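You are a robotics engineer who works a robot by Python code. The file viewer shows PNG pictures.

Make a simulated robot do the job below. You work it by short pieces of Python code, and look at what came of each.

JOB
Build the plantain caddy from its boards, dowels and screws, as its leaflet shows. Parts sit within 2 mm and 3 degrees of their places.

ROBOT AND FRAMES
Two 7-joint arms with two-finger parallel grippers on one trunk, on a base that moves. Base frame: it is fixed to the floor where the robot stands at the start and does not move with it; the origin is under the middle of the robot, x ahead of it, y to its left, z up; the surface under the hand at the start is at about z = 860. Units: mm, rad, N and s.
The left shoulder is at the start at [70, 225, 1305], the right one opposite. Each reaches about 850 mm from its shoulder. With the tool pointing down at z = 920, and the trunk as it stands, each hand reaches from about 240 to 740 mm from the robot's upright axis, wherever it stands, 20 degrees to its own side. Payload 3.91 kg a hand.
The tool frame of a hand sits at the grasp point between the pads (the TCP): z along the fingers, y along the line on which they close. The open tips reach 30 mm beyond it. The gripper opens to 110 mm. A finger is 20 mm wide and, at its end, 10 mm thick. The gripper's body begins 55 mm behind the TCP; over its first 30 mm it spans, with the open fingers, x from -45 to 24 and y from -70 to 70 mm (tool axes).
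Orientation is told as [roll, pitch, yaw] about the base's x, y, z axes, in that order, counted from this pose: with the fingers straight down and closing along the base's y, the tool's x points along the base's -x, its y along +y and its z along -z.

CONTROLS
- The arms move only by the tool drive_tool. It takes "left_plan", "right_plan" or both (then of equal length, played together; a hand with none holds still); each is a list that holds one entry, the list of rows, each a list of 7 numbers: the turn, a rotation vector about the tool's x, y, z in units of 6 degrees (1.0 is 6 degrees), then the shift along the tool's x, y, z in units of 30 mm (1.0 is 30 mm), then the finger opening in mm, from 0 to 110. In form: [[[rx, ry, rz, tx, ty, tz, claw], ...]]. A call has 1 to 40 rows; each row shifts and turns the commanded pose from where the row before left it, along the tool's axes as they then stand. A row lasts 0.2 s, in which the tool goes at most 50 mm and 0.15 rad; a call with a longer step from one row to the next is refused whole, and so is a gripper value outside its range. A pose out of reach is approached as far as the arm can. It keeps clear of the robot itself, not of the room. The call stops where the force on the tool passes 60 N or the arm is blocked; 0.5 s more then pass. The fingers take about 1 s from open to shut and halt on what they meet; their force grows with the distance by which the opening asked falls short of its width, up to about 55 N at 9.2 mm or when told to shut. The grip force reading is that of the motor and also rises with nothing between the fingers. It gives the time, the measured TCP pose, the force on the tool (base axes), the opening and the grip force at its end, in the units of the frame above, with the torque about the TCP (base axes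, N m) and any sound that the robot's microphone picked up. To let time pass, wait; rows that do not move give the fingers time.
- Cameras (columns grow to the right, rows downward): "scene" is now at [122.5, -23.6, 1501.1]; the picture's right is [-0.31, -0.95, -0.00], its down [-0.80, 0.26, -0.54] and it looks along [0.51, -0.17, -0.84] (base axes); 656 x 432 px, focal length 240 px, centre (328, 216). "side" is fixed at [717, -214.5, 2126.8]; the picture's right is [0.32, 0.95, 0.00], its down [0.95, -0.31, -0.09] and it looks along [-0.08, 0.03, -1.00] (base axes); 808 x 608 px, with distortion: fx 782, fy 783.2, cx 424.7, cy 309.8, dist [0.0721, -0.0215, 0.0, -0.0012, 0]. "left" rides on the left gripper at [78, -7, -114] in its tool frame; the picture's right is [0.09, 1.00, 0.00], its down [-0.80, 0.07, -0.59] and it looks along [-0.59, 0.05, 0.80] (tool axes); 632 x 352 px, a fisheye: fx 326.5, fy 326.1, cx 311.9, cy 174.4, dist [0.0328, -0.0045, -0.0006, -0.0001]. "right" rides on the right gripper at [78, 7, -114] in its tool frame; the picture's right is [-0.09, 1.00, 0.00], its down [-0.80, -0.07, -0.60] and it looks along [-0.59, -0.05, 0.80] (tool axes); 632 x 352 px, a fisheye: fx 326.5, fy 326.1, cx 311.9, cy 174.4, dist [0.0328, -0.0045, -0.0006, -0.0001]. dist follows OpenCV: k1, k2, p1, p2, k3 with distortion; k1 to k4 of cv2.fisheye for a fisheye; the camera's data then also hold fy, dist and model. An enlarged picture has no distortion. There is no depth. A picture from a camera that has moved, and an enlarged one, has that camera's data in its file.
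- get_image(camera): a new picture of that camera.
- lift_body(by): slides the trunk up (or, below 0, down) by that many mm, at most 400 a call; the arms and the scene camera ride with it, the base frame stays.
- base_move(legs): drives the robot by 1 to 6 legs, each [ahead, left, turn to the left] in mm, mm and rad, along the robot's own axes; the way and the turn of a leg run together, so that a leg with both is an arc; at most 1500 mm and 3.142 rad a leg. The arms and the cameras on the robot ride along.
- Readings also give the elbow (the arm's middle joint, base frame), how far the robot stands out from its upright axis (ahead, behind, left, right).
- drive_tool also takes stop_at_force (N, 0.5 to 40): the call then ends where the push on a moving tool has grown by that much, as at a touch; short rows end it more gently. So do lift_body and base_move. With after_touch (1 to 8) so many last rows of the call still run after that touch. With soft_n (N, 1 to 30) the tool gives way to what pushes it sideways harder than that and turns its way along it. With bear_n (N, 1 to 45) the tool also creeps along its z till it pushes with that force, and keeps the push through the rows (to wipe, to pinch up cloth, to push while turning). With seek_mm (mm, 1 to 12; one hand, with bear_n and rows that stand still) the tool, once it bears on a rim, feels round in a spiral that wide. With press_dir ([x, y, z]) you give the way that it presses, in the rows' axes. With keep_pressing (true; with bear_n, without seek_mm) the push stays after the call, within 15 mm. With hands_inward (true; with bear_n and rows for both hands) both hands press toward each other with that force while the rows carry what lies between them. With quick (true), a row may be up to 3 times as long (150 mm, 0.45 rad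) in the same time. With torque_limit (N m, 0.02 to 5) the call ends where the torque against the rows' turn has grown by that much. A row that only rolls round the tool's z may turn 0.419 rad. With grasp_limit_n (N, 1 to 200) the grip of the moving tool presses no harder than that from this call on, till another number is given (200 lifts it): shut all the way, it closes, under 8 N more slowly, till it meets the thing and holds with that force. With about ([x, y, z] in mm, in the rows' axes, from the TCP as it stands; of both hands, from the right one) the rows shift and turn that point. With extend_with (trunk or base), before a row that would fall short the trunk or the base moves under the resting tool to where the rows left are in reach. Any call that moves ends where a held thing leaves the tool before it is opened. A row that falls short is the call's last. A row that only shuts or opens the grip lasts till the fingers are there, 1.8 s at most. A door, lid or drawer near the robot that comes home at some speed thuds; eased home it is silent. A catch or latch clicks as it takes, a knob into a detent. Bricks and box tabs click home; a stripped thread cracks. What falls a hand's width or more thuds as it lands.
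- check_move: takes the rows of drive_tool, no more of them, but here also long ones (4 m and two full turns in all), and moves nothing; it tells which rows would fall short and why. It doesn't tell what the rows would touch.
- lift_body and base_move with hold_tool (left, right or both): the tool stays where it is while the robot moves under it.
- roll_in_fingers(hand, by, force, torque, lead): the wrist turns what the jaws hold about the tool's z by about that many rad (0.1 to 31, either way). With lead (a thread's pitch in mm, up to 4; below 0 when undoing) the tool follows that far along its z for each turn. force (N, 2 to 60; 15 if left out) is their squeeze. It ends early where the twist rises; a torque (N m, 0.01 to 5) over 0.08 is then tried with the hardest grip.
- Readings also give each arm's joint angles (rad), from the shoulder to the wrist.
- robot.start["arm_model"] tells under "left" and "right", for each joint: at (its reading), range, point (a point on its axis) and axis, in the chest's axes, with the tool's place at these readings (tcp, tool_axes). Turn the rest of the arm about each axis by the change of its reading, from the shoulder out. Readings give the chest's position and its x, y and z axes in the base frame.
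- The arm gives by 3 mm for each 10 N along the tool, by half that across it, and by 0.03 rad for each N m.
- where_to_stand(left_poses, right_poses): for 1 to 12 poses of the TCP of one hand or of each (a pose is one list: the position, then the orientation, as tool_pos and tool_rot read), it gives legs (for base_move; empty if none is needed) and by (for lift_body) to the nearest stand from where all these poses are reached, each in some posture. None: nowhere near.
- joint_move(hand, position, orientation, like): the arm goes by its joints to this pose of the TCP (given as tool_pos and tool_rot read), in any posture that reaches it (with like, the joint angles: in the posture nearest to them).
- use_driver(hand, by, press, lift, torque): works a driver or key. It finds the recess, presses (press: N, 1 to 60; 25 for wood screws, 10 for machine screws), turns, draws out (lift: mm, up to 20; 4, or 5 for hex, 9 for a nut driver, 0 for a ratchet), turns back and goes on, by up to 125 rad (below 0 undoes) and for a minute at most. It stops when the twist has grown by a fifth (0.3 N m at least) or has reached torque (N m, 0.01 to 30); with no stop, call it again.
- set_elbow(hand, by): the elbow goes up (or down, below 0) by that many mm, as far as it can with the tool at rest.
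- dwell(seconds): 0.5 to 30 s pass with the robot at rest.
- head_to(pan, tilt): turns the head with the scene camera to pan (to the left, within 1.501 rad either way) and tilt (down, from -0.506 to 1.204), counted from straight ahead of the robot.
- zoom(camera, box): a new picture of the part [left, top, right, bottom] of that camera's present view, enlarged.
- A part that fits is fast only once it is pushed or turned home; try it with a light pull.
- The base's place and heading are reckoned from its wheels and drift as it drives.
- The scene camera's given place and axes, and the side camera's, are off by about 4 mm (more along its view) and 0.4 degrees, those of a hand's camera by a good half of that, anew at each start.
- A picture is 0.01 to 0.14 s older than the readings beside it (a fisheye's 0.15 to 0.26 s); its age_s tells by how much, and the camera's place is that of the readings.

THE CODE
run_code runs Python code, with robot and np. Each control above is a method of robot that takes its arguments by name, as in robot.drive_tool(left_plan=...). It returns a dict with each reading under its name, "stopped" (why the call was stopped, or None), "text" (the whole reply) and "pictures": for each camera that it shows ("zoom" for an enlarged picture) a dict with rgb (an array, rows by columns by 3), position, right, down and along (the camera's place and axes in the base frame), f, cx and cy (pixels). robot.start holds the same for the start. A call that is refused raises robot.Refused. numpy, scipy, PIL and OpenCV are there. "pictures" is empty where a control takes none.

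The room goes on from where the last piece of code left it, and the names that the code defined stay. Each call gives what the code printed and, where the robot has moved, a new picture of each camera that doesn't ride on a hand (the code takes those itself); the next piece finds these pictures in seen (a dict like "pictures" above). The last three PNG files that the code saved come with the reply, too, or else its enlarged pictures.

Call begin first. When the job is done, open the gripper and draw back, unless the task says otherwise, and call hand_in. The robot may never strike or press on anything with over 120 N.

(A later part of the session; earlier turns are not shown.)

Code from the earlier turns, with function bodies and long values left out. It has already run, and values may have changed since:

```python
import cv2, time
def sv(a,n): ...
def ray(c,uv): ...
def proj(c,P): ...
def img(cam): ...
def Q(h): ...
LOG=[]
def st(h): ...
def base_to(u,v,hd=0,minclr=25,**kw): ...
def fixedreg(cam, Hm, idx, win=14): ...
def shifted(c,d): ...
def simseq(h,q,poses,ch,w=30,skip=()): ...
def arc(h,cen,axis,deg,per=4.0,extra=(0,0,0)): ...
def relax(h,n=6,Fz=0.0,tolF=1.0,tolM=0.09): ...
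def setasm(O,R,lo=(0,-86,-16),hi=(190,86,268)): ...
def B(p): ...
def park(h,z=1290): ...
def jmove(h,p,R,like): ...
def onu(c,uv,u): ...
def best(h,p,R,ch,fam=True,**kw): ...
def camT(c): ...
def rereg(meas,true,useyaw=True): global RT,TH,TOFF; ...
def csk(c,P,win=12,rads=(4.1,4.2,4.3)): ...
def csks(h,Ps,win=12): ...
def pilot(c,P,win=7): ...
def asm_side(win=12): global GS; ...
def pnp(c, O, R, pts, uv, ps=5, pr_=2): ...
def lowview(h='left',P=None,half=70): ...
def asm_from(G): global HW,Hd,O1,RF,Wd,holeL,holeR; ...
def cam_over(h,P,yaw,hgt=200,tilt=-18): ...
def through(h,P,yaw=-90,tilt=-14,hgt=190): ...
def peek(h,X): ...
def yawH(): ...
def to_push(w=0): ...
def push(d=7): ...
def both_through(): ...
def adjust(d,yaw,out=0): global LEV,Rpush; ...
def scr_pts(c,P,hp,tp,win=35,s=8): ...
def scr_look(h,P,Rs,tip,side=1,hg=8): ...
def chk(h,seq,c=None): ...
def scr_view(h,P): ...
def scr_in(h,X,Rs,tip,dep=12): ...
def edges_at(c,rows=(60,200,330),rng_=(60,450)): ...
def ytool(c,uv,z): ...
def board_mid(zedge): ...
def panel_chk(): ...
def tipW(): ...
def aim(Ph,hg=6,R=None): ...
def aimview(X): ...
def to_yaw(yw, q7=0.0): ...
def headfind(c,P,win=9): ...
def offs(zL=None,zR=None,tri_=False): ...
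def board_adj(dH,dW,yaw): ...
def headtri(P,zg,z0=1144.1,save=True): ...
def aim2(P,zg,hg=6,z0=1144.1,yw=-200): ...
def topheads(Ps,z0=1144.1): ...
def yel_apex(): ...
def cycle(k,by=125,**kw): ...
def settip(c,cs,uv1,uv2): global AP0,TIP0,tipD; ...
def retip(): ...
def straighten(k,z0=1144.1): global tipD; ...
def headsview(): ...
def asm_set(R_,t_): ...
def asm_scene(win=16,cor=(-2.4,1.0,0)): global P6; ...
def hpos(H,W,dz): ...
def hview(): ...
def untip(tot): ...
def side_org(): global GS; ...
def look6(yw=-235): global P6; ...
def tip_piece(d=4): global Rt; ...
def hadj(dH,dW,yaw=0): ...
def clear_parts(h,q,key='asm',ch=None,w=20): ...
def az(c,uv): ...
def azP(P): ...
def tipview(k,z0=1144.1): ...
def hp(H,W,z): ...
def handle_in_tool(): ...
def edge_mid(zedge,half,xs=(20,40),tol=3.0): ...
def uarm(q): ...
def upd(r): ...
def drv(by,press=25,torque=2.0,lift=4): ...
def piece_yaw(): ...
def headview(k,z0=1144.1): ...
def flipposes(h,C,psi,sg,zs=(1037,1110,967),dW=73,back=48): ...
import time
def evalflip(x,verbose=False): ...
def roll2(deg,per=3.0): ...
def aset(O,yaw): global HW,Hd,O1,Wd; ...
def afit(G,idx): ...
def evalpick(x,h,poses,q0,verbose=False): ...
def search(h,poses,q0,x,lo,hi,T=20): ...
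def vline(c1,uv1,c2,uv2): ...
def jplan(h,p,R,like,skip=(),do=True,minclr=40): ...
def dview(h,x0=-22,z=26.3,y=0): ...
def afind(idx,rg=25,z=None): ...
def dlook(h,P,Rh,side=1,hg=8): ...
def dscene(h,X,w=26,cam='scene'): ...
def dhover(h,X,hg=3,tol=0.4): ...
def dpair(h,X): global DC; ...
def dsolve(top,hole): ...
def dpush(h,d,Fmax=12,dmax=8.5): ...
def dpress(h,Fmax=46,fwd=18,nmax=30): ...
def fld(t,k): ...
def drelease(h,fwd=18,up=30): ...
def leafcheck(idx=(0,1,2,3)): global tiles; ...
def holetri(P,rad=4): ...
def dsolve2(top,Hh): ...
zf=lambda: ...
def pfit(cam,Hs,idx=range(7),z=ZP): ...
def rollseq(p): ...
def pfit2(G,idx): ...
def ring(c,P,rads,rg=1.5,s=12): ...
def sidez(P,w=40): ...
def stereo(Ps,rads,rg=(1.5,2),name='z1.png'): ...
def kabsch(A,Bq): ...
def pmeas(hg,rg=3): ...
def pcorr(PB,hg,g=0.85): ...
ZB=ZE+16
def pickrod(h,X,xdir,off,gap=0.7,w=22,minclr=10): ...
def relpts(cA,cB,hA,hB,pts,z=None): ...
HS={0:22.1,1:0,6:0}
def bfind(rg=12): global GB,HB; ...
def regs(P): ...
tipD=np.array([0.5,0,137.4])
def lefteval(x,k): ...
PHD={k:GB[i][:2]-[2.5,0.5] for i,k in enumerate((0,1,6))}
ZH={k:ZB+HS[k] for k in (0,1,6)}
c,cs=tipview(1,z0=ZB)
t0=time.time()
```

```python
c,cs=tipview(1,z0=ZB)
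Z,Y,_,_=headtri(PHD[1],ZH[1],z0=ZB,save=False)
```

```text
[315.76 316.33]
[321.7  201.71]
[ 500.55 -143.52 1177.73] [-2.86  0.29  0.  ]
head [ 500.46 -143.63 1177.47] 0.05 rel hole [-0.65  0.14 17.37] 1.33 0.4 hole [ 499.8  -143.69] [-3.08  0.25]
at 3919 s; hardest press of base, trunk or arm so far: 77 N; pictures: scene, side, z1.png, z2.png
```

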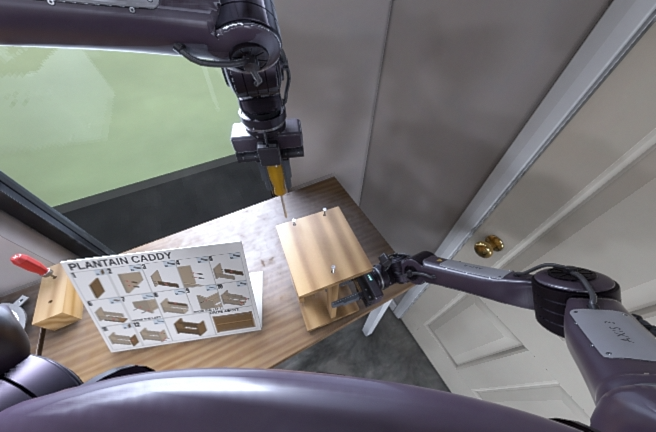

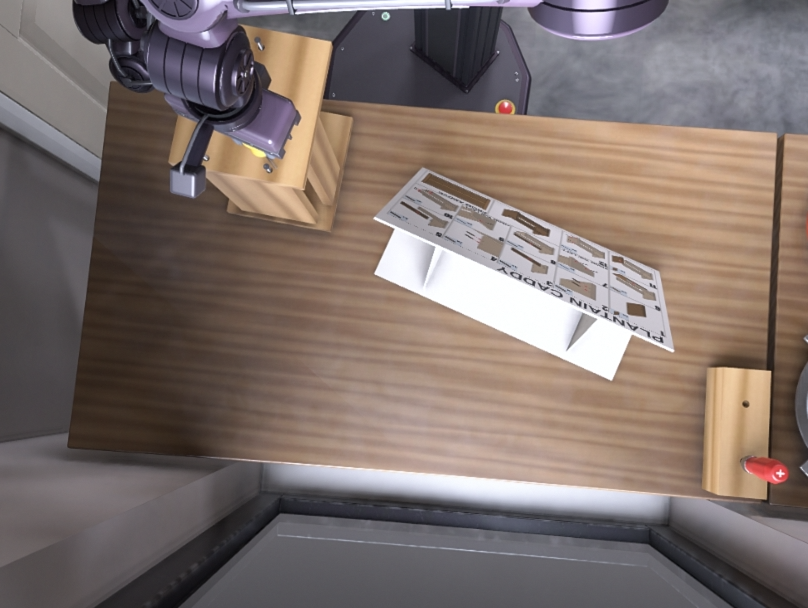

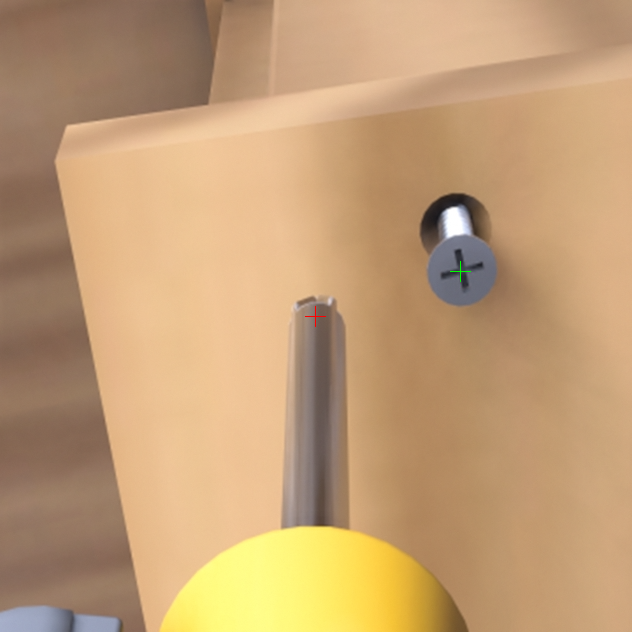

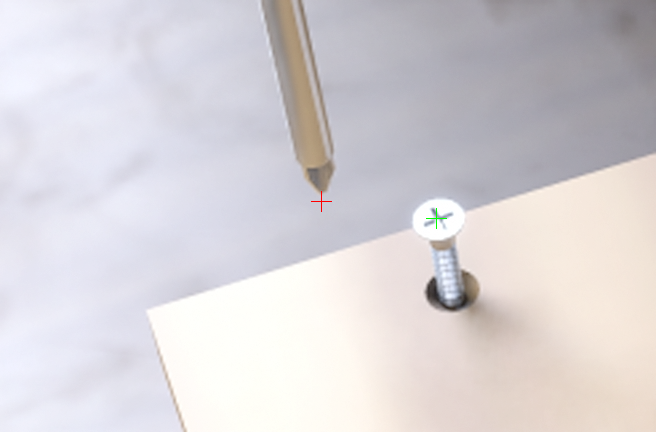

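```python
settip(c,cs,(316,297.5),(321,193));ZH[1]=1177.5
def step(k,by=125):
    global c,cs
    t0=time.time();r=cycle(k,by=by,z0=ZB);c,cs=tipview(k,z0=ZB)
    try: Z,Y,_,_=headtri(PHD[k],ZH[k],z0=ZB,save=False)
    except Exception as e: print(e)
    print(round(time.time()-t0),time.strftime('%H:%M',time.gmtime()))
step(1)
```

```text
tip [ -1.41  -0.18 138.  ] [0.05 0.05]
head [ 499.84 -143.23 1177.5 ] 1.35 rel hole [-0.35  0.16 17.4 ]
   err [ 0.74  0.26 -5.74] 0.94
  >> turned: 16.354
l p=[ 499.9 -140.6 1313.5] z=[-0.  0. -1.] x=[-0.92 -0.39  0.  ] F=[ 0.5 -0.3 -0.2] M=[0.02 0.01 0.03] w=26.4 g=51.7 q=[ 2.66  0.24 -2.57  1.89 -0.68  0.82 -2.22] clr=(98, 'asm', 'fing') [283, 291]
R [-0.68  1.56  0.1 ] [ 0.02 -0.09 -0.08]
tip [ 501.38 -140.37 1174.72]
1 head now 1172.8 stopped None
[315.92 316.79]
[314.37 251.34]
[ 500.27 -143.88 1172.81] [ 5.14 -4.29  0.  ]
head [ 497.94 -142.57 1164.64] 1.13 rel hole [2.07 1.14 4.54] 1.46 0.46 hole [ 499.85 -143.96] [-3.   -0.17]
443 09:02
at 3985 s; hardest press of base, trunk or arm so far: 77 N; pictures: scene, side, z1.png, z2.png
```

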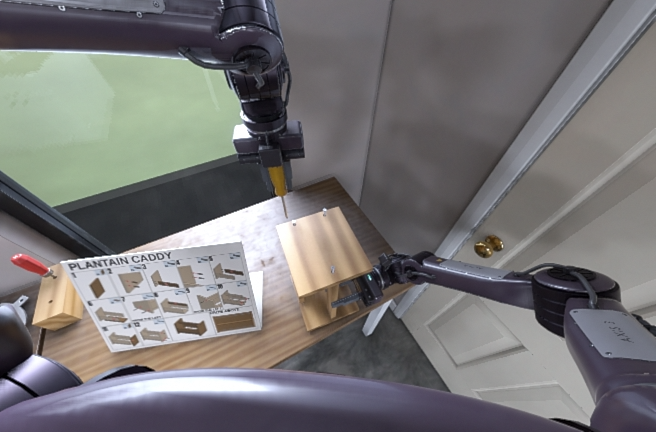

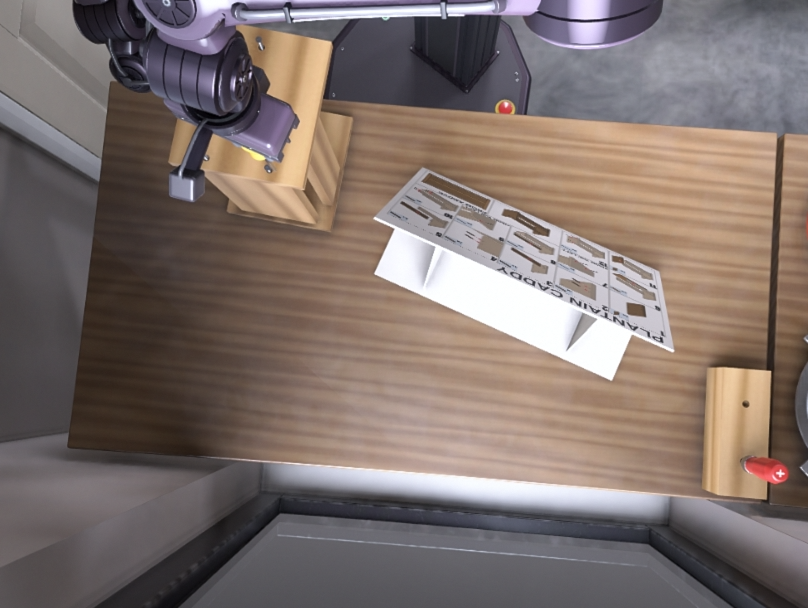

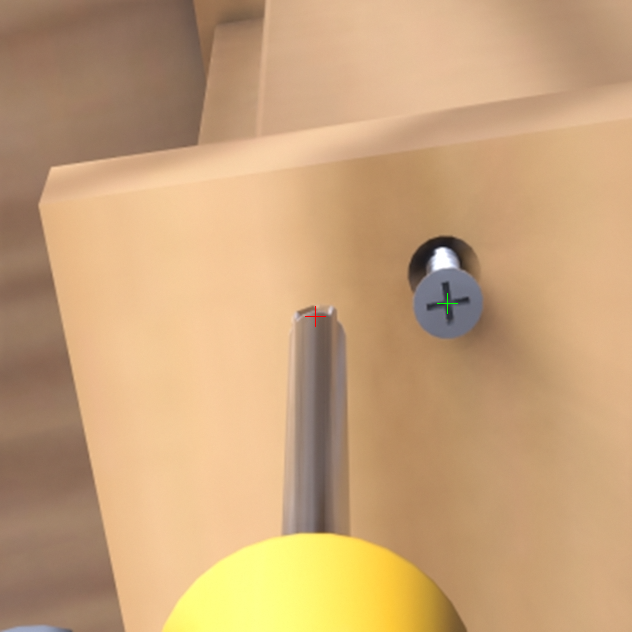

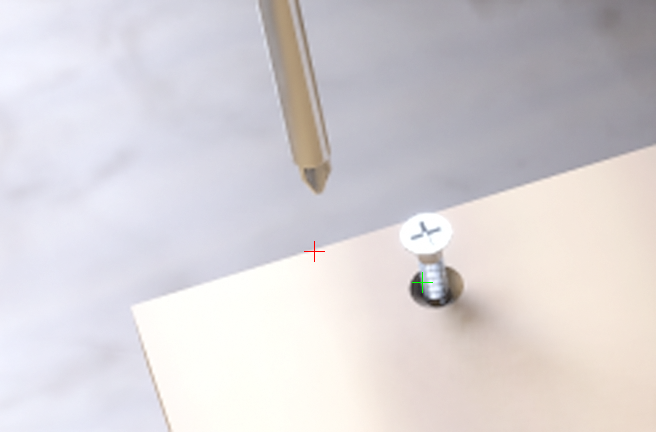

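```python
def settip1(c,uv,z=137.8):
    global tipD
    p,R=c['tool'];d=R.T@ray(c,uv)[0];o=R.T@(c['position']-p);tipD=o+d*(z-o[2])/d[2];print('tip',tipD)
settip1(c,(315.5,308))
def step(k,by=125):
    global c,cs
    t0=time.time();r=cycle(k,by=by,z0=ZB);c,cs=tipview(k,z0=ZB)
    Y=csk(c,np.r_[PHD[k],ZB],8)[0];X=headfind(c,np.r_[PHD[k],ZH[k]])[0];d=ray(c,proj(c,X))[0];o=c['position'];t=((Y-o)[:2]@d[:2])/(d[:2]@d[:2]);print('head height if plumb',round((o+d*t)[2]-ZB,1))
    print(round(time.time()-t0),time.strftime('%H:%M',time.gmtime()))
step(1)
```

```text
tip [ -0.42  -0.32 137.8 ]
head [ 499.91 -143.73 1172.81] 1.47 rel hole [-3.54 -0.92 12.71]
   err [-0.31 -0.45 -6.66] 0.84
  >> turned: 16.179
l p=[ 498.9 -142.4 1309.1] z=[-0.  0. -1.] x=[-0.89 -0.45  0.  ] F=[-0.8 -0.2 -0.4] M=[-0.   -0.02  0.07] w=26.5 g=52.1 q=[ 2.65  0.24 -2.56  1.89 -0.68  0.81 -2.16] clr=(95, 'asm', 'fing') [283, 291]
R [-0.42 -0.29 -0.1 ] [-0.07 -0.1   0.22]
tip [ 499.6  -141.25 1170.47]
1 head now 1168.2 stopped None
[315.91 316.51]
[324.43 204.03]
[ 501.05 -143.23 1168.18] [-2.43  0.36  0.  ]
head height if plumb 0.6
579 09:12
at 4049 s; hardest press of base, trunk or arm so far: 77 N; pictures: scene, side, z1.png, z2.png
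```

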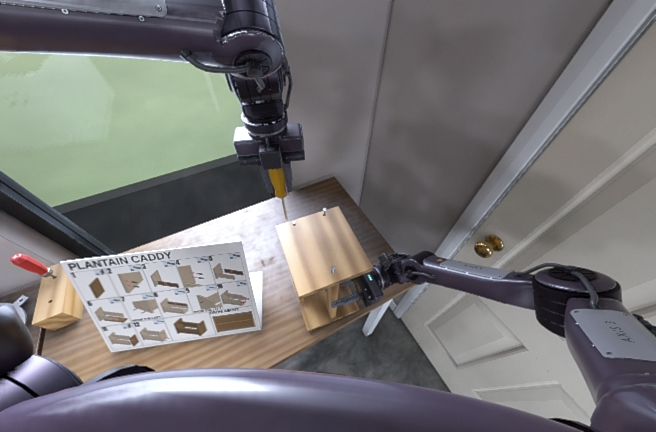

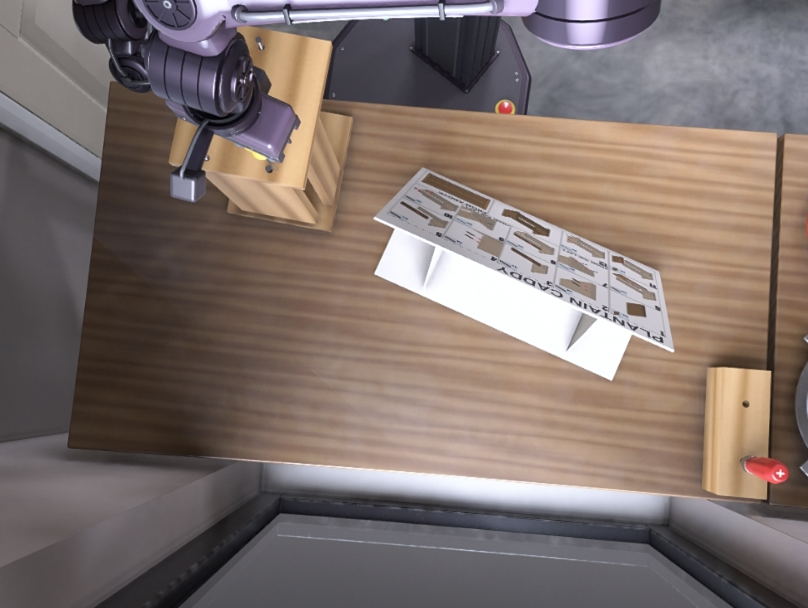

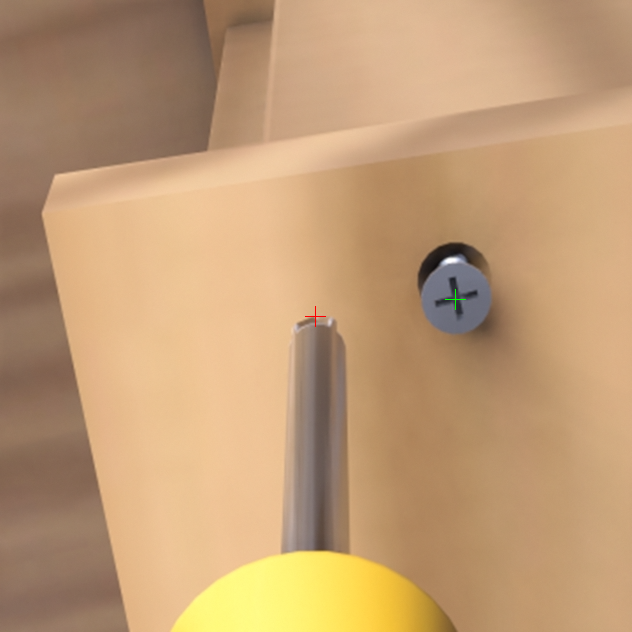

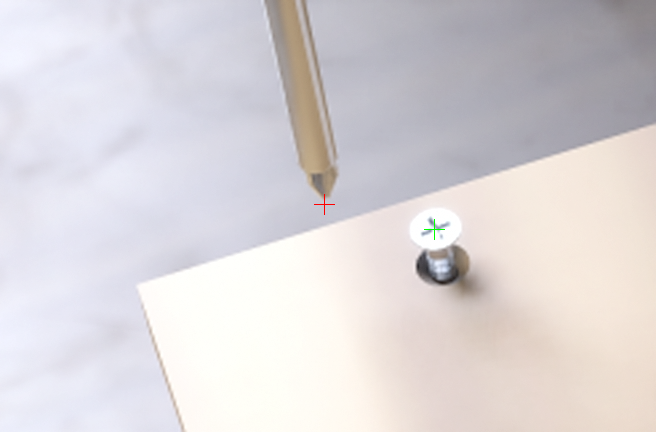

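```python
settip1(c,(315,319));step(1)
```

```text
tip [ -0.69  -0.39 137.8 ]
head [ 499.77 -142.45 1168.18] 1.61 rel hole [-2.31 -0.59  8.08]
   err [ 0.84 -0.33 -6.24] 1.48
  >> turned: 16.162
l p=[ 499.3 -141.9 1304.5] z=[-0.  0. -1.] x=[-0.9  -0.44 -0.  ] F=[-0.   0.1 -0.6] M=[-0.05 -0.02  0.  ] w=26.4 g=52.2 q=[ 2.64  0.24 -2.56  1.9  -0.68  0.8  -2.16] clr=(88, 'asm', 'fing') [283, 291]
R [0.93 0.62 0.9 ] [ 0.06 -0.05  0.07]
tip [ 500.1  -140.92 1165.68]
1 head now 1163.5 stopped None
[315.54 316.83]
[320.46 197.85]
[ 499.84 -142.73 1163.55] [-3.71  0.43  0.  ]
head height if plumb 0.8
496 09:21
at 4113 s; hardest press of base, trunk or arm so far: 77 N; pictures: scene, side, z1.png, z2.png
```

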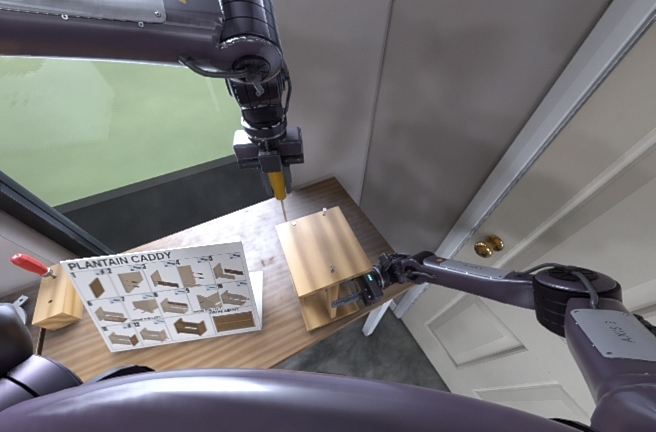

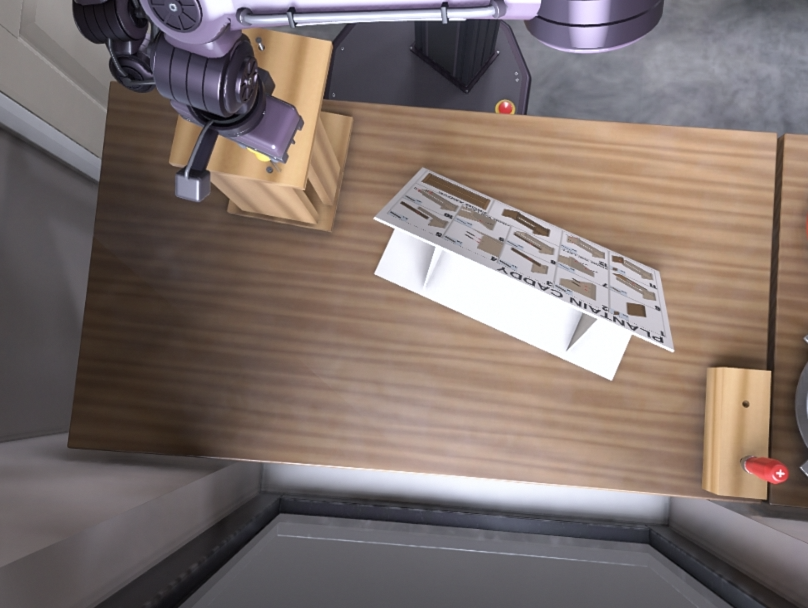

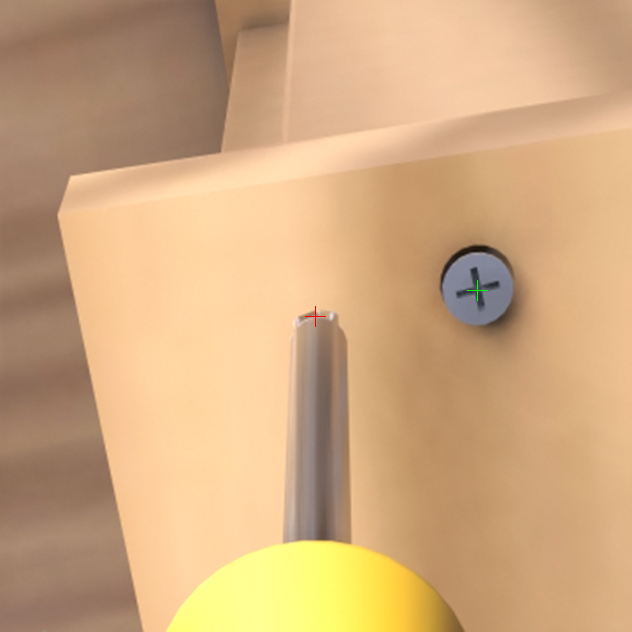

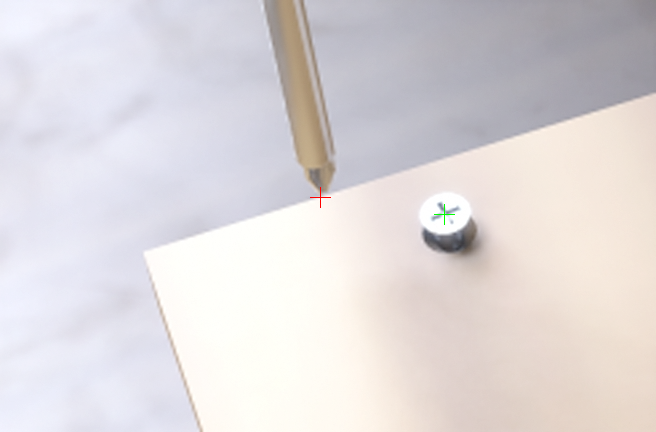

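```python
settip1(c,(316,312));step(1,by=13)
```

```text
tip [ -0.17  -0.39 137.8 ]
head [ 500.84 -142.66 1163.55] 1.86 rel hole [-0.87 -0.24  3.45]
   err [-0.11  0.5  -6.34] 1.62
  >> turned: 12.968
l p=[ 500.3 -142.5 1297.6] z=[ 0.01 -0.   -1.  ] x=[0.87 0.49 0.01] F=[ 0.5 -1.1 -0.1] M=[-0.17 -0.05  0.  ] w=26.4 g=51.7 q=[ 2.37  0.46 -2.19  1.84 -1.17  0.6   0.84] clr=(82, 'asm', 'fing') [312, 314]
R [-0.31  0.96 -0.7 ] [ 0.1  -0.11 -0.01]
tip [ 499.88 -142.41 1159.08]
1 head now 1159.8 stopped None
[315.94 316.29]
[320.24 201.58]
[ 500.48 -143.09 1159.83] [-3.14 -0.07  0.  ]
head height if plumb -0.8
452 09:28
at 4171 s; hardest press of base, trunk or arm so far: 77 N; pictures: scene, side, z1.png, z2.png
```

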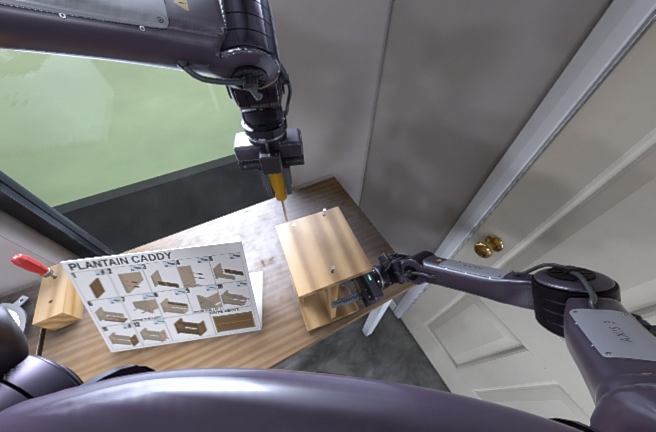

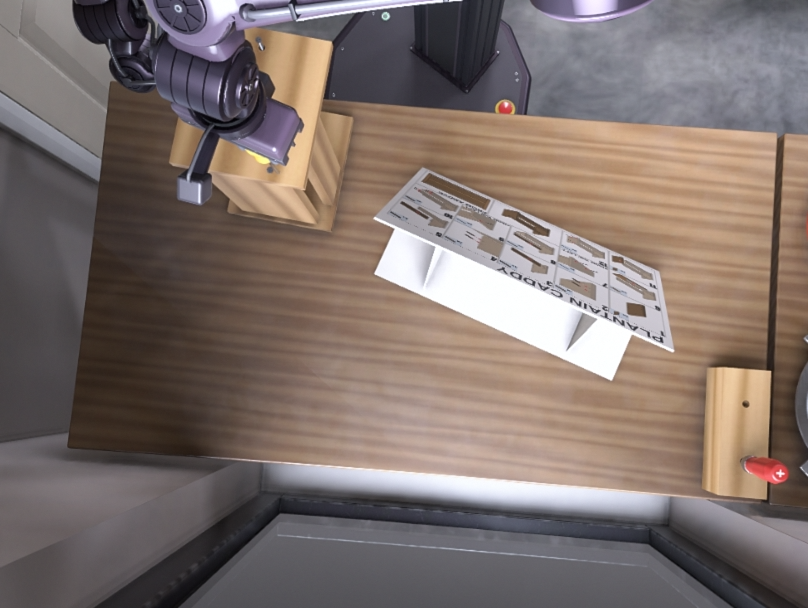

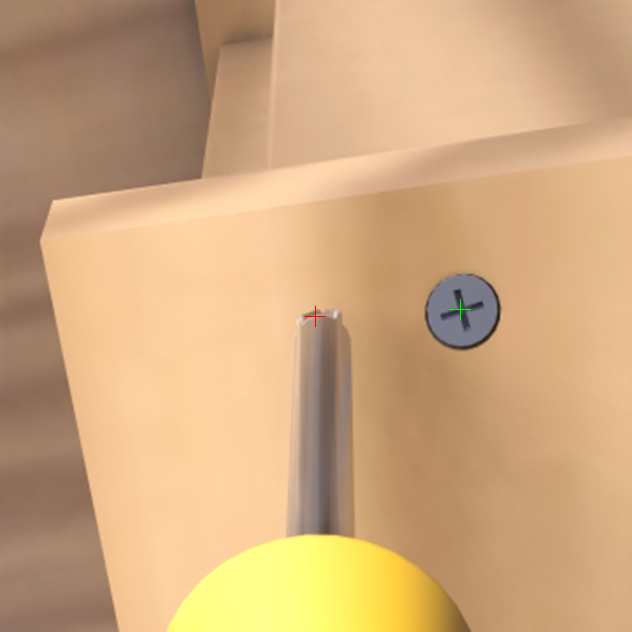

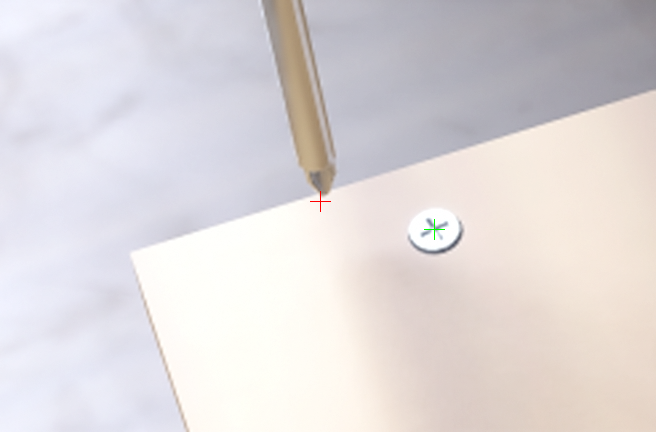

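```python
settip1(c,(320,311));ZH[1]=ZB+0.2;step(1,by=3)
```

```text
tip [  0.43  -0.   137.8 ]
head [ 499.55 -142.31 1160.3 ] 1.57 rel hole [-0.22  0.15  0.2 ]
   err [ 0.43 -0.51 -6.08] 1.38
  >> turned: 2.915 | stopped: the bit climbs out: the screw is home, or wants a harder push
l p=[ 501.6 -142.9 1295.8] z=[ 0.   -0.01 -1.  ] x=[ 0.52  0.86 -0.  ] F=[-1.3  1.   4.8] M=[ 0.12  0.17 -0.02] w=26.8 g=52.8 q=[ 2.33  0.47 -2.15  1.82 -1.21  0.59  1.32] clr=(80, 'asm', 'fing') STOP the bit climbs out: the screw is home, o [314, 315]
R [-0.24  1.53  0.2 ] [ 0.14 -0.11 -0.02]
tip [ 501.49 -142.45 1156.98]
1 head now 1159.8 stopped the bit climbs out: the screw is home, or wants a harder push
[315.97 316.86]
[325.02 201.13]
[ 500.62 -142.31 1159.8 ] [-2.79  0.71  0.  ]
head height if plumb -0.6
246 09:33
at 4207 s; hardest press of base, trunk or arm so far: 77 N; pictures: scene, side, z1.png, z2.png
```

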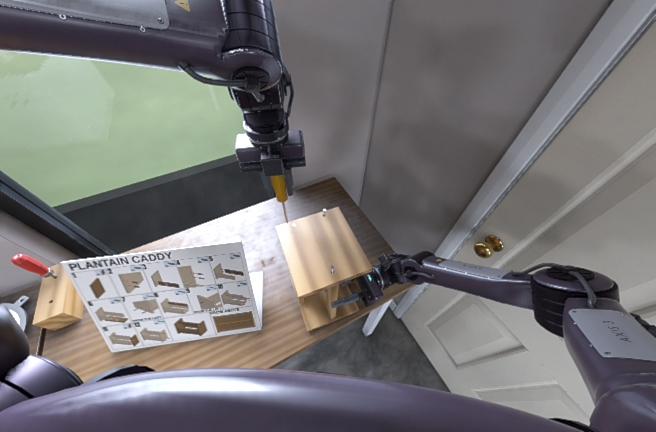

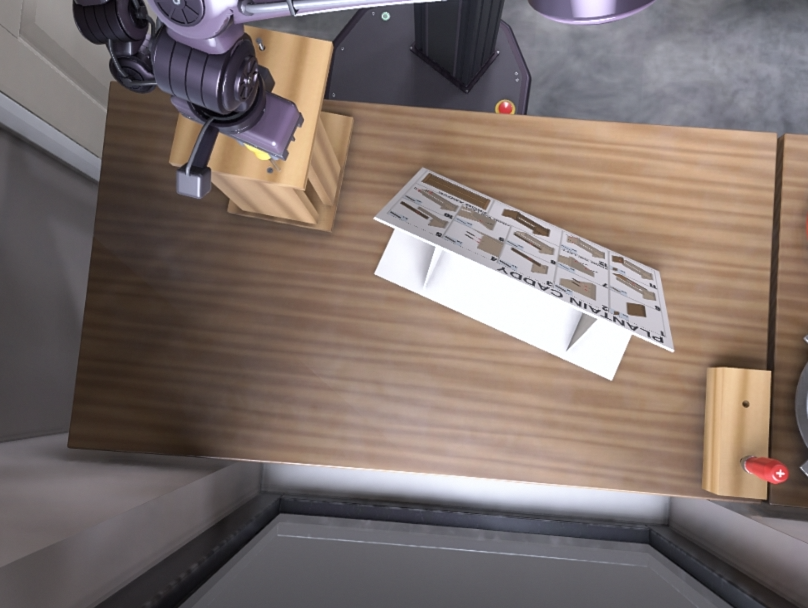

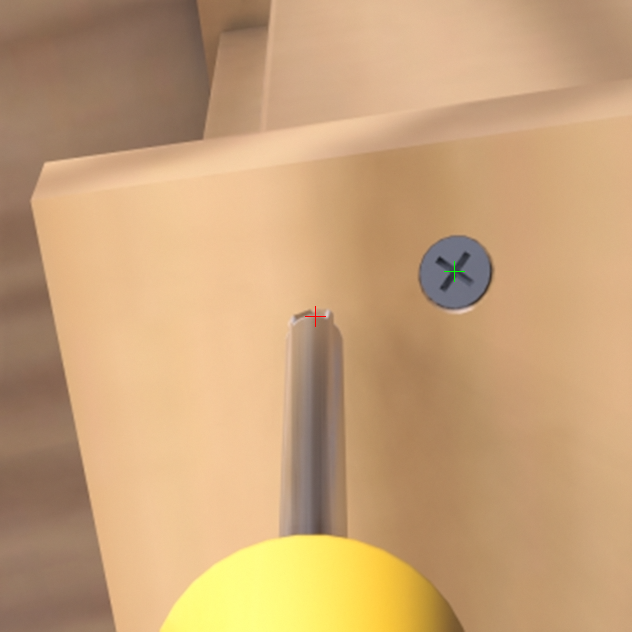

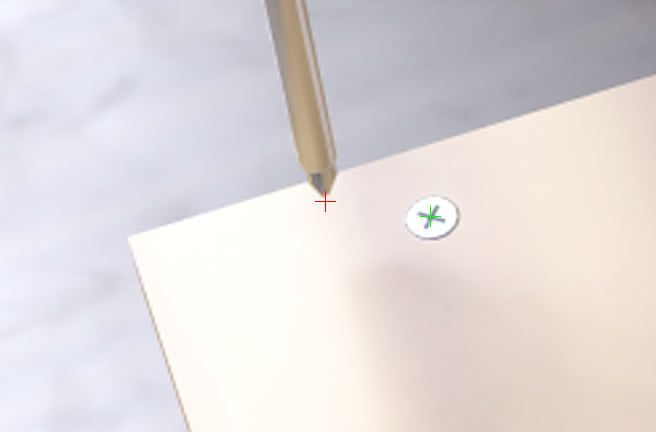

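```python
settip1(c,(312,311.5));PHD[0]=PHD[0]+[-1,1.5];step(0)
```

```text
tip [  0.95  -0.48 137.8 ]
head [ 489.14 -223.48 1182.2 ] 0.93 rel hole [ 0.68 -0.9  22.1 ]
   err [ 0.9  -0.15 -5.26] 0.77
  >> turned: 16.005
l p=[ 490.1 -219.5 1317.9] z=[ 0.01 -0.   -1.  ] x=[-0.97 -0.24 -0.01] F=[ 0.5  0.2 -0.6] M=[0.02 0.01 0.01] w=26.5 g=51.6 q=[ 2.59  0.01 -2.57  1.68 -0.52  0.92 -2.22] clr=(104, 'asm', 'fing') [245, 263]
R [-1.51  0.21 -0.8 ] [ 0.06 -0.07  0.02]
tip [ 490.75 -220.16 1179.38]
0 head now 1177.6 stopped None
[315.56 316.25]
[322.96 207.33]
[ 490.92 -222.48 1177.61] [-1.86  0.07  0.  ]
head height if plumb 18.2
401 09:40
at 4282 s; hardest press of base, trunk or arm so far: 77 N; pictures: scene, side, z1.png, z2.png
```

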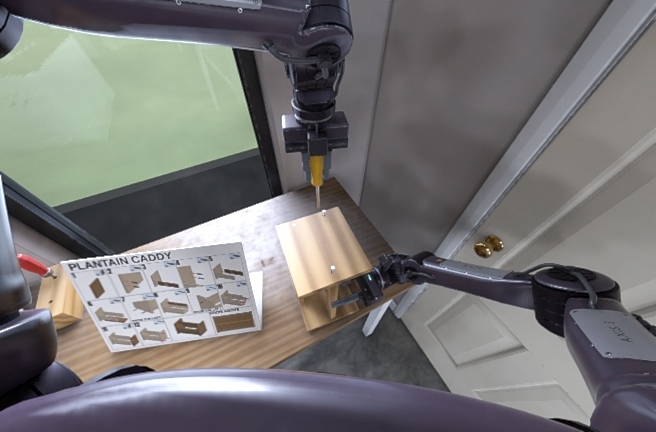

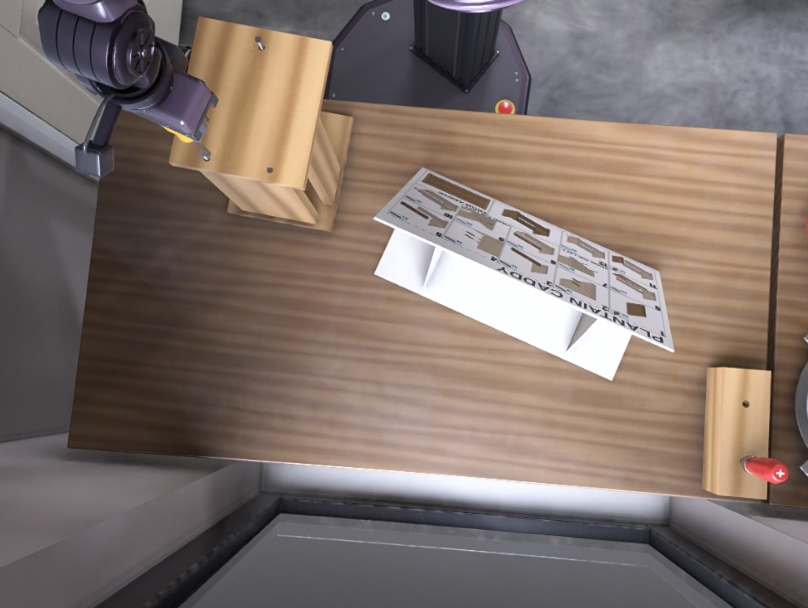

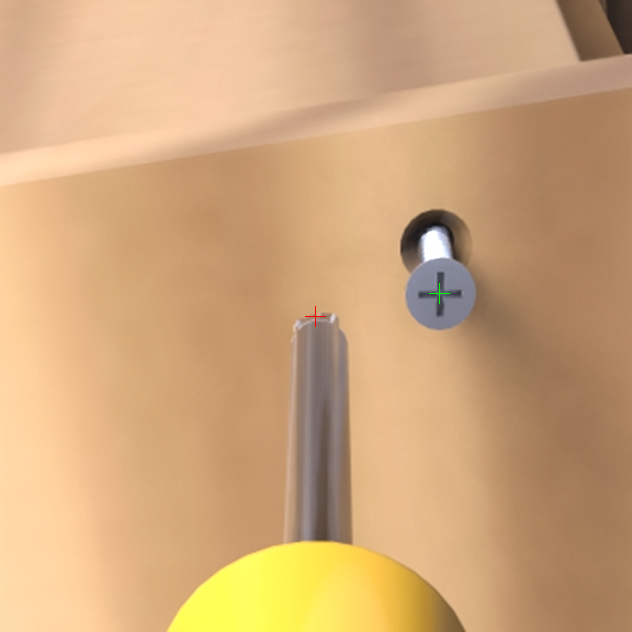

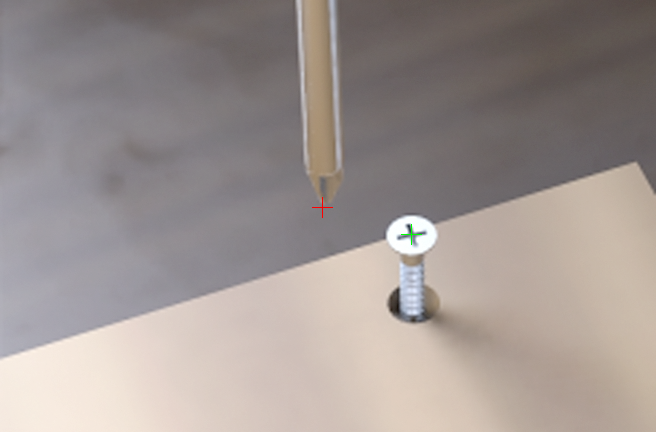

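```python
import re
for i,l in enumerate(LOG):
    t=str(l)
    if 'turned:' in t and 'left_joint' in t:
        q=np.array(eval(re.search(r'left_joint angles: (\[.*?\])',t).group(1)));print(i,q.round(2),uarm(q)[1],re.search(r'head pan, tilt: (\[.*?\])',t).group(1),re.search(r'hardest press[^\n]*',t).group(0)[-6:],[x for x in t.split('\n') if 'leant' in x or 'stopped' in x])
sv(img('scene')['rgb'],'z0.png')
```

```text
Traceback (most recent call last):
  File "code403", line 5, in <module>
    q=np.array(eval(re.search(r'left_joint angles: (\[.*?\])',t).group(1)));print(i,q.round(2),uarm(q)[1],re.search(r'head pan, tilt: (\[.*?\])',t).group(1),re.search(r'hardest press[^\n]*',t).group(0)[-6:],[x for x in t.split('\n') if 'leant' in x or 'stopped' in x])
                                                                                                                                                             ^^^^^^^^^^^^^^^^^^^^^^^^^^^^^^^^^^^^^^^^^
AttributeError: 'NoneType' object has no attribute 'group'
at 4282 s; hardest press of base, trunk or arm so far: 77 N; pictures: none, as the robot has not moved
```

```python
for i,l in enumerate(LOG):
    t=str(l)
    if 'turned:' in t and 'left_joint' in t:
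        q=np.array(eval(re.search(r'left_joint angles: (\[.*?\])',t).group(1)));print(i,q.round(2),uarm(q)[1],[x[:70] for x in t.split('\n') if 'leant' in x or 'stopped' in x or 'hardest press' in x or 'head pan' in x])
sv(img('scene')['rgb'],'z0.png')
```

```text
793 [ 2.8  -0.05 -2.35  1.94 -0.35  0.9  -2.36] [221, 235] ['head pan, tilt: [-0.199, 0.902]']
813 [ 2.75  0.25 -2.32  2.1  -0.68  0.82 -2.33] [279, 286] ['head pan, tilt: [-0.199, 0.902]']
821 [ 2.69  0.28 -2.26  2.09 -0.77  0.78 -2.31] [285, 292] ['head pan, tilt: [-0.199, 0.902]']
830 [ 2.71  0.26 -2.29  2.1  -0.73  0.78 -2.31] [282, 289] ['head pan, tilt: [-0.199, 0.902]']
839 [ 2.76 -0.01 -2.3   1.95 -0.45  0.87 -2.45] [230, 245] ['head pan, tilt: [-0.199, 0.902]']
849 [ 2.7   0.03 -2.25  1.95 -0.55  0.83 -1.79] [239, 255] ['head pan, tilt: [-0.199, 0.902]']
865 [ 2.69  0.26 -2.28  2.11 -0.75  0.75 -2.28] [283, 290] ['head pan, tilt: [-0.199, 0.902]']
877 [ 2.71  0.22 -2.32  2.09 -0.68  0.76 -2.56] [276, 284] ['head pan, tilt: [-0.199, 0.902]', 'stopped: it turns no further']
889 [ 2.61  0.06 -2.15  1.92 -0.73  0.8  -2.86] [248, 265] ['head pan, tilt: [-0.199, 0.902]']
898 [ 2.76 -0.02 -2.31  1.96 -0.41  0.84 -2.61] [227, 242] ['head pan, tilt: [-0.199, 0.902]']
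913 [ 2.73 -0.03 -2.31  1.97 -0.44  0.81 -2.43] [226, 242] ['head pan, tilt: [-0.199, 0.902]']
964 [ 2.54  0.07 -2.18  1.96 -0.7   0.69 -1.12] [255, 272] ['head pan, tilt: [-0.199, 0.902]', 'stopped: the bit climbs out: the screw is home, or wants a harder push']
1001 [ 2.41  0.37 -2.08  2.07 -1.05  0.61 -0.27] [304, 309] ['head pan, tilt: [-0.199, 0.902]']
1011 [ 2.38  0.37 -2.05  2.05 -1.09  0.6  -0.45] [304, 309] ['head pan, tilt: [-0.199, 0.902]', 'stopped: the bit climbs out: the screw is home, or wants a harder push']
1195 [ 2.4  -0.17 -2.03  1.55 -0.94  0.81  1.12] [215, 246] ['head pan, tilt: [-0.199, 0.902]']
1207 [ 2.62 -0.28 -2.28  1.62 -0.4   0.92 -1.24] [173, 204] ['the left upper arm leant on something, up to 82 N', 'head pan, tilt: [-0.199, 0.902]', 'hardest press of base, trunk or arm so far: 77 N', 'stopped: the arm was blocked; the commanded pose is now the measured o']
1237 [ 2.7  -0.02 -2.52  1.87 -0.38  0.85 -2.23] [233, 250] ['head pan, tilt: [-0.199, 0.902]', 'hardest press of base, trunk or arm so far: 77 N']
1249 [ 2.67  0.   -2.5   1.88 -0.43  0.82 -2.25] [238, 255] ['head pan, tilt: [-0.199, 0.902]', 'hardest press of base, trunk or arm so far: 77 N']
1256 [ 2.66  0.01 -2.5   1.88 -0.44  0.81 -2.27] [240, 257] ['head pan, tilt: [-0.199, 0.902]', 'hardest press of base, trunk or arm so far: 77 N']
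1268 [ 2.65  0.   -2.49  1.88 -0.44  0.8  -2.26] [240, 257] ['head pan, tilt: [-0.199, 0.902]', 'hardest press of base, trunk or arm so far: 77 N']
1281 [ 2.55  0.08 -2.39  1.86 -0.65  0.76 -1.51] [258, 275] ['head pan, tilt: [-0.199, 0.902]', 'hardest press of base, trunk or arm so far: 77 N', 'stopped: the bit climbs out: the screw is home, or wants a harder push']
2142 [ 2.67  0.24 -2.57  1.89 -0.68  0.83 -2.12] [283, 291] ['head pan, tilt: [0.101, 0.899]', 'hardest press of base, trunk or arm so far: 77 N']
2154 [ 2.66  0.24 -2.57  1.89 -0.68  0.82 -2.22] [283, 291] ['head pan, tilt: [0.101, 0.899]', 'hardest press of base, trunk or arm so far: 77 N']
2166 [ 2.65  0.24 -2.56  1.89 -0.68  0.81 -2.16] [283, 291] ['head pan, tilt: [0.101, 0.899]', 'hardest press of base, trunk or arm so far: 77 N']
2178 [ 2.64  0.24 -2.56  1.9  -0.68  0.8  -2.16] [283, 291] ['head pan, tilt: [0.101, 0.899]', 'hardest press of base, trunk or arm so far: 77 N']
2191 [ 2.37  0.46 -2.19  1.84 -1.17  0.6   0.84] [312, 314] ['head pan, tilt: [0.101, 0.899]', 'hardest press of base, trunk or arm so far: 77 N']
2203 [ 2.33  0.47 -2.15  1.82 -1.21  0.59  1.32] [314, 315] ['head pan, tilt: [0.101, 0.899]', 'hardest press of base, trunk or arm so far: 77 N', 'stopped: the bit climbs out: the screw is home, or wants a harder push']
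2215 [ 2.59  0.01 -2.57  1.68 -0.52  0.92 -2.22] [245, 263] ['head pan, tilt: [0.101, 0.899]', 'hardest press of base, trunk or arm so far: 77 N']
at 4282 s; hardest press of base, trunk or arm so far: 77 N; pictures: z0.png
```

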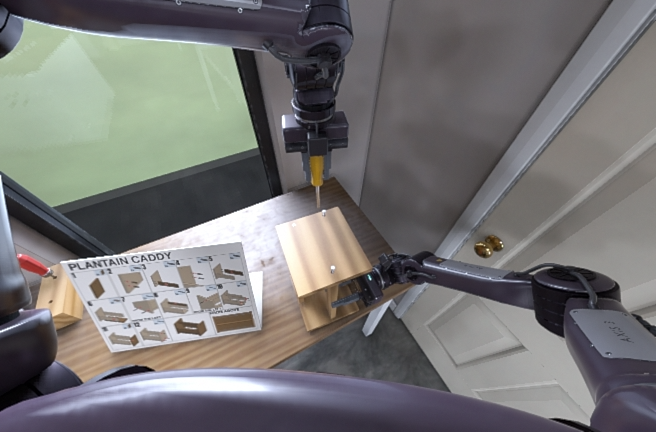

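```python
upd(robot.head_to(pan=-0.2,tilt=0.9))
settip1(c,(317,315));step(0)
```

```text
tip [  1.1   -0.34 137.8 ]
head [ 490.5  -220.7  1177.61] 0.87 rel hole [ 0.32  0.42 17.51]
   err [ 0.71 -1.42 -5.86] 0.81
   err [ 0.95 -0.85 -4.92] 0.83
   err [ 0.01  0.24 -5.3 ] 0.68
  >> turned: 16.179
l p=[ 489.6 -217.4 1313.9] z=[ 0.01  0.   -1.  ] x=[-0.94 -0.34 -0.01] F=[ 0.7  0.5 -0.2] M=[ 0.01 -0.02 -0.02] w=26.5 g=51.8 q=[ 2.58  0.01 -2.56  1.68 -0.52  0.9  -2.12] clr=(99, 'asm', 'fing') [246, 265]
R [ 0.3  -0.19  0.4 ] [-0.05 -0.09  0.01]
tip [ 490.19 -218.34 1174.67]
0 head now 1173.0 stopped None
[315.39 316.43]
[317.84 203.67]
[ 490.57 -222.84 1172.98] [-3.    0.29  0.  ]
head height if plumb 13.2
353 09:46
at 4347 s; hardest press of base, trunk or arm so far: 77 N; pictures: scene, side, z1.png, z2.png
```

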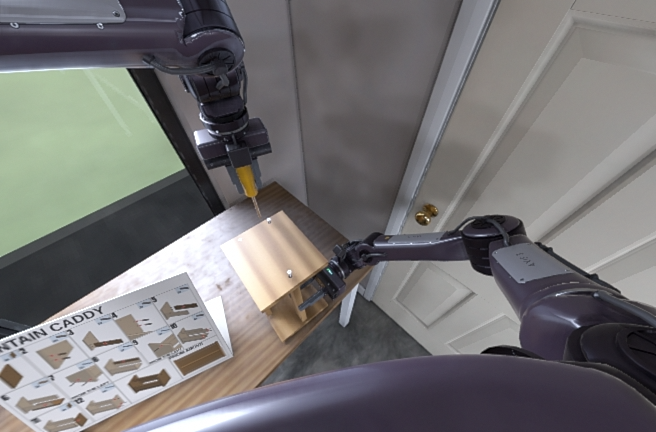

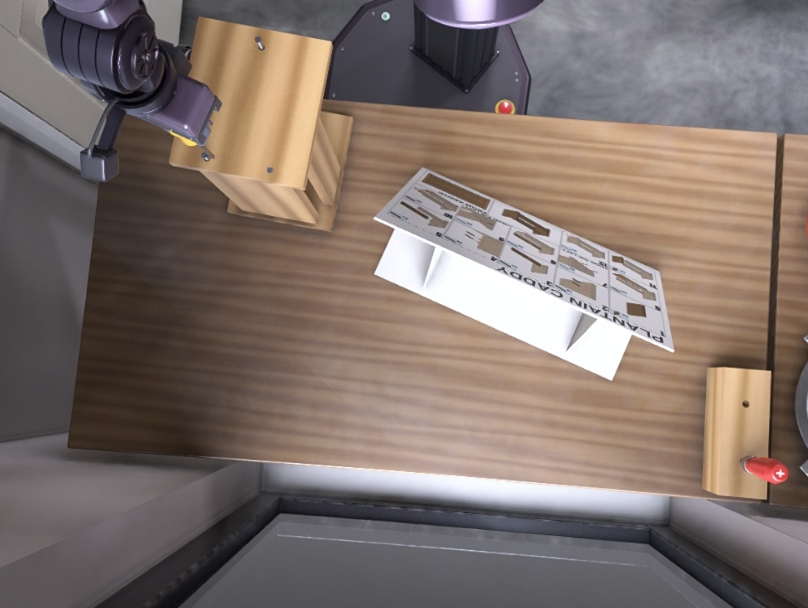

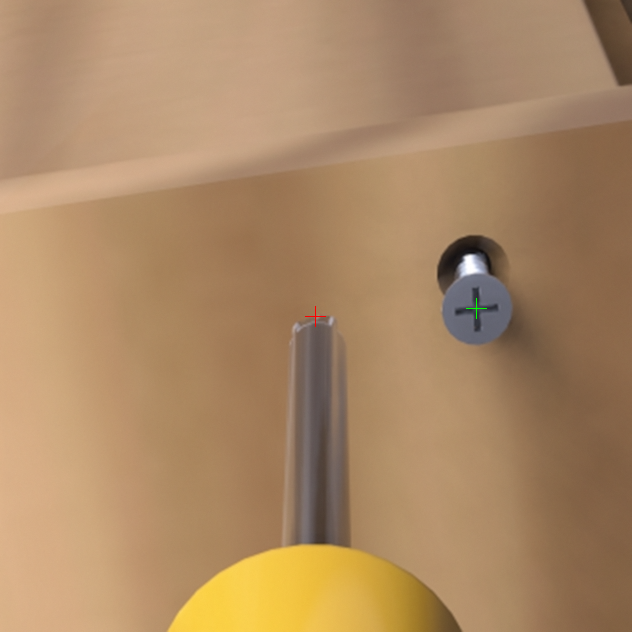

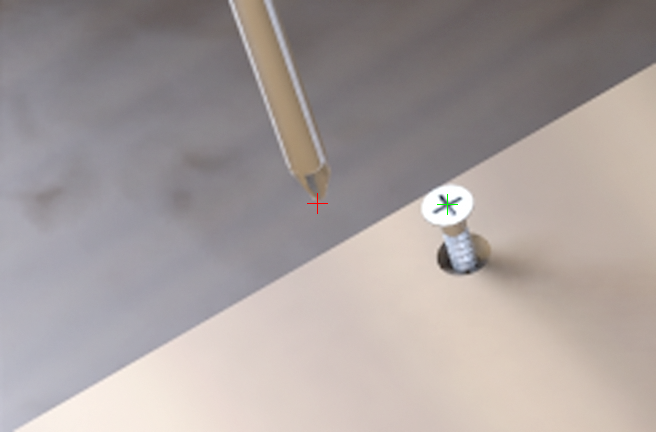

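```python
settip1(c,(315,318));step(0)
```

```text
tip [  0.93  -0.37 137.8 ]
head [ 491.35 -222.27 1172.98] 1.11 rel hole [-3.75 -0.79 12.88]
   err [ 0.22 -0.16 -5.42] 0.83
  >> turned: 16.162
l p=[ 488.3 -219.4 1308.5] z=[ 0.01  0.   -1.  ] x=[-0.94 -0.34 -0.01] F=[-0.5 -0.2 -1.2] M=[-0.01 -0.03 -0.02] w=26.5 g=52.1 q=[ 2.58  0.01 -2.56  1.68 -0.52  0.9  -2.11] clr=(94, 'asm', 'fing') [246, 265]
R [-0.48  0.34 -0.4 ] [-0.25  0.02  0.11]
tip [ 489.56 -219.25 1169.64]
0 head now 1168.3 stopped None
[316.14 316.46]
[319.79 201.37]
[ 490.28 -222.13 1168.35] [-3.21  0.86  0.  ]
head height if plumb 0.1
293 09:51
at 4413 s; hardest press of base, trunk or arm so far: 77 N; pictures: scene, side, z1.png, z2.png
```

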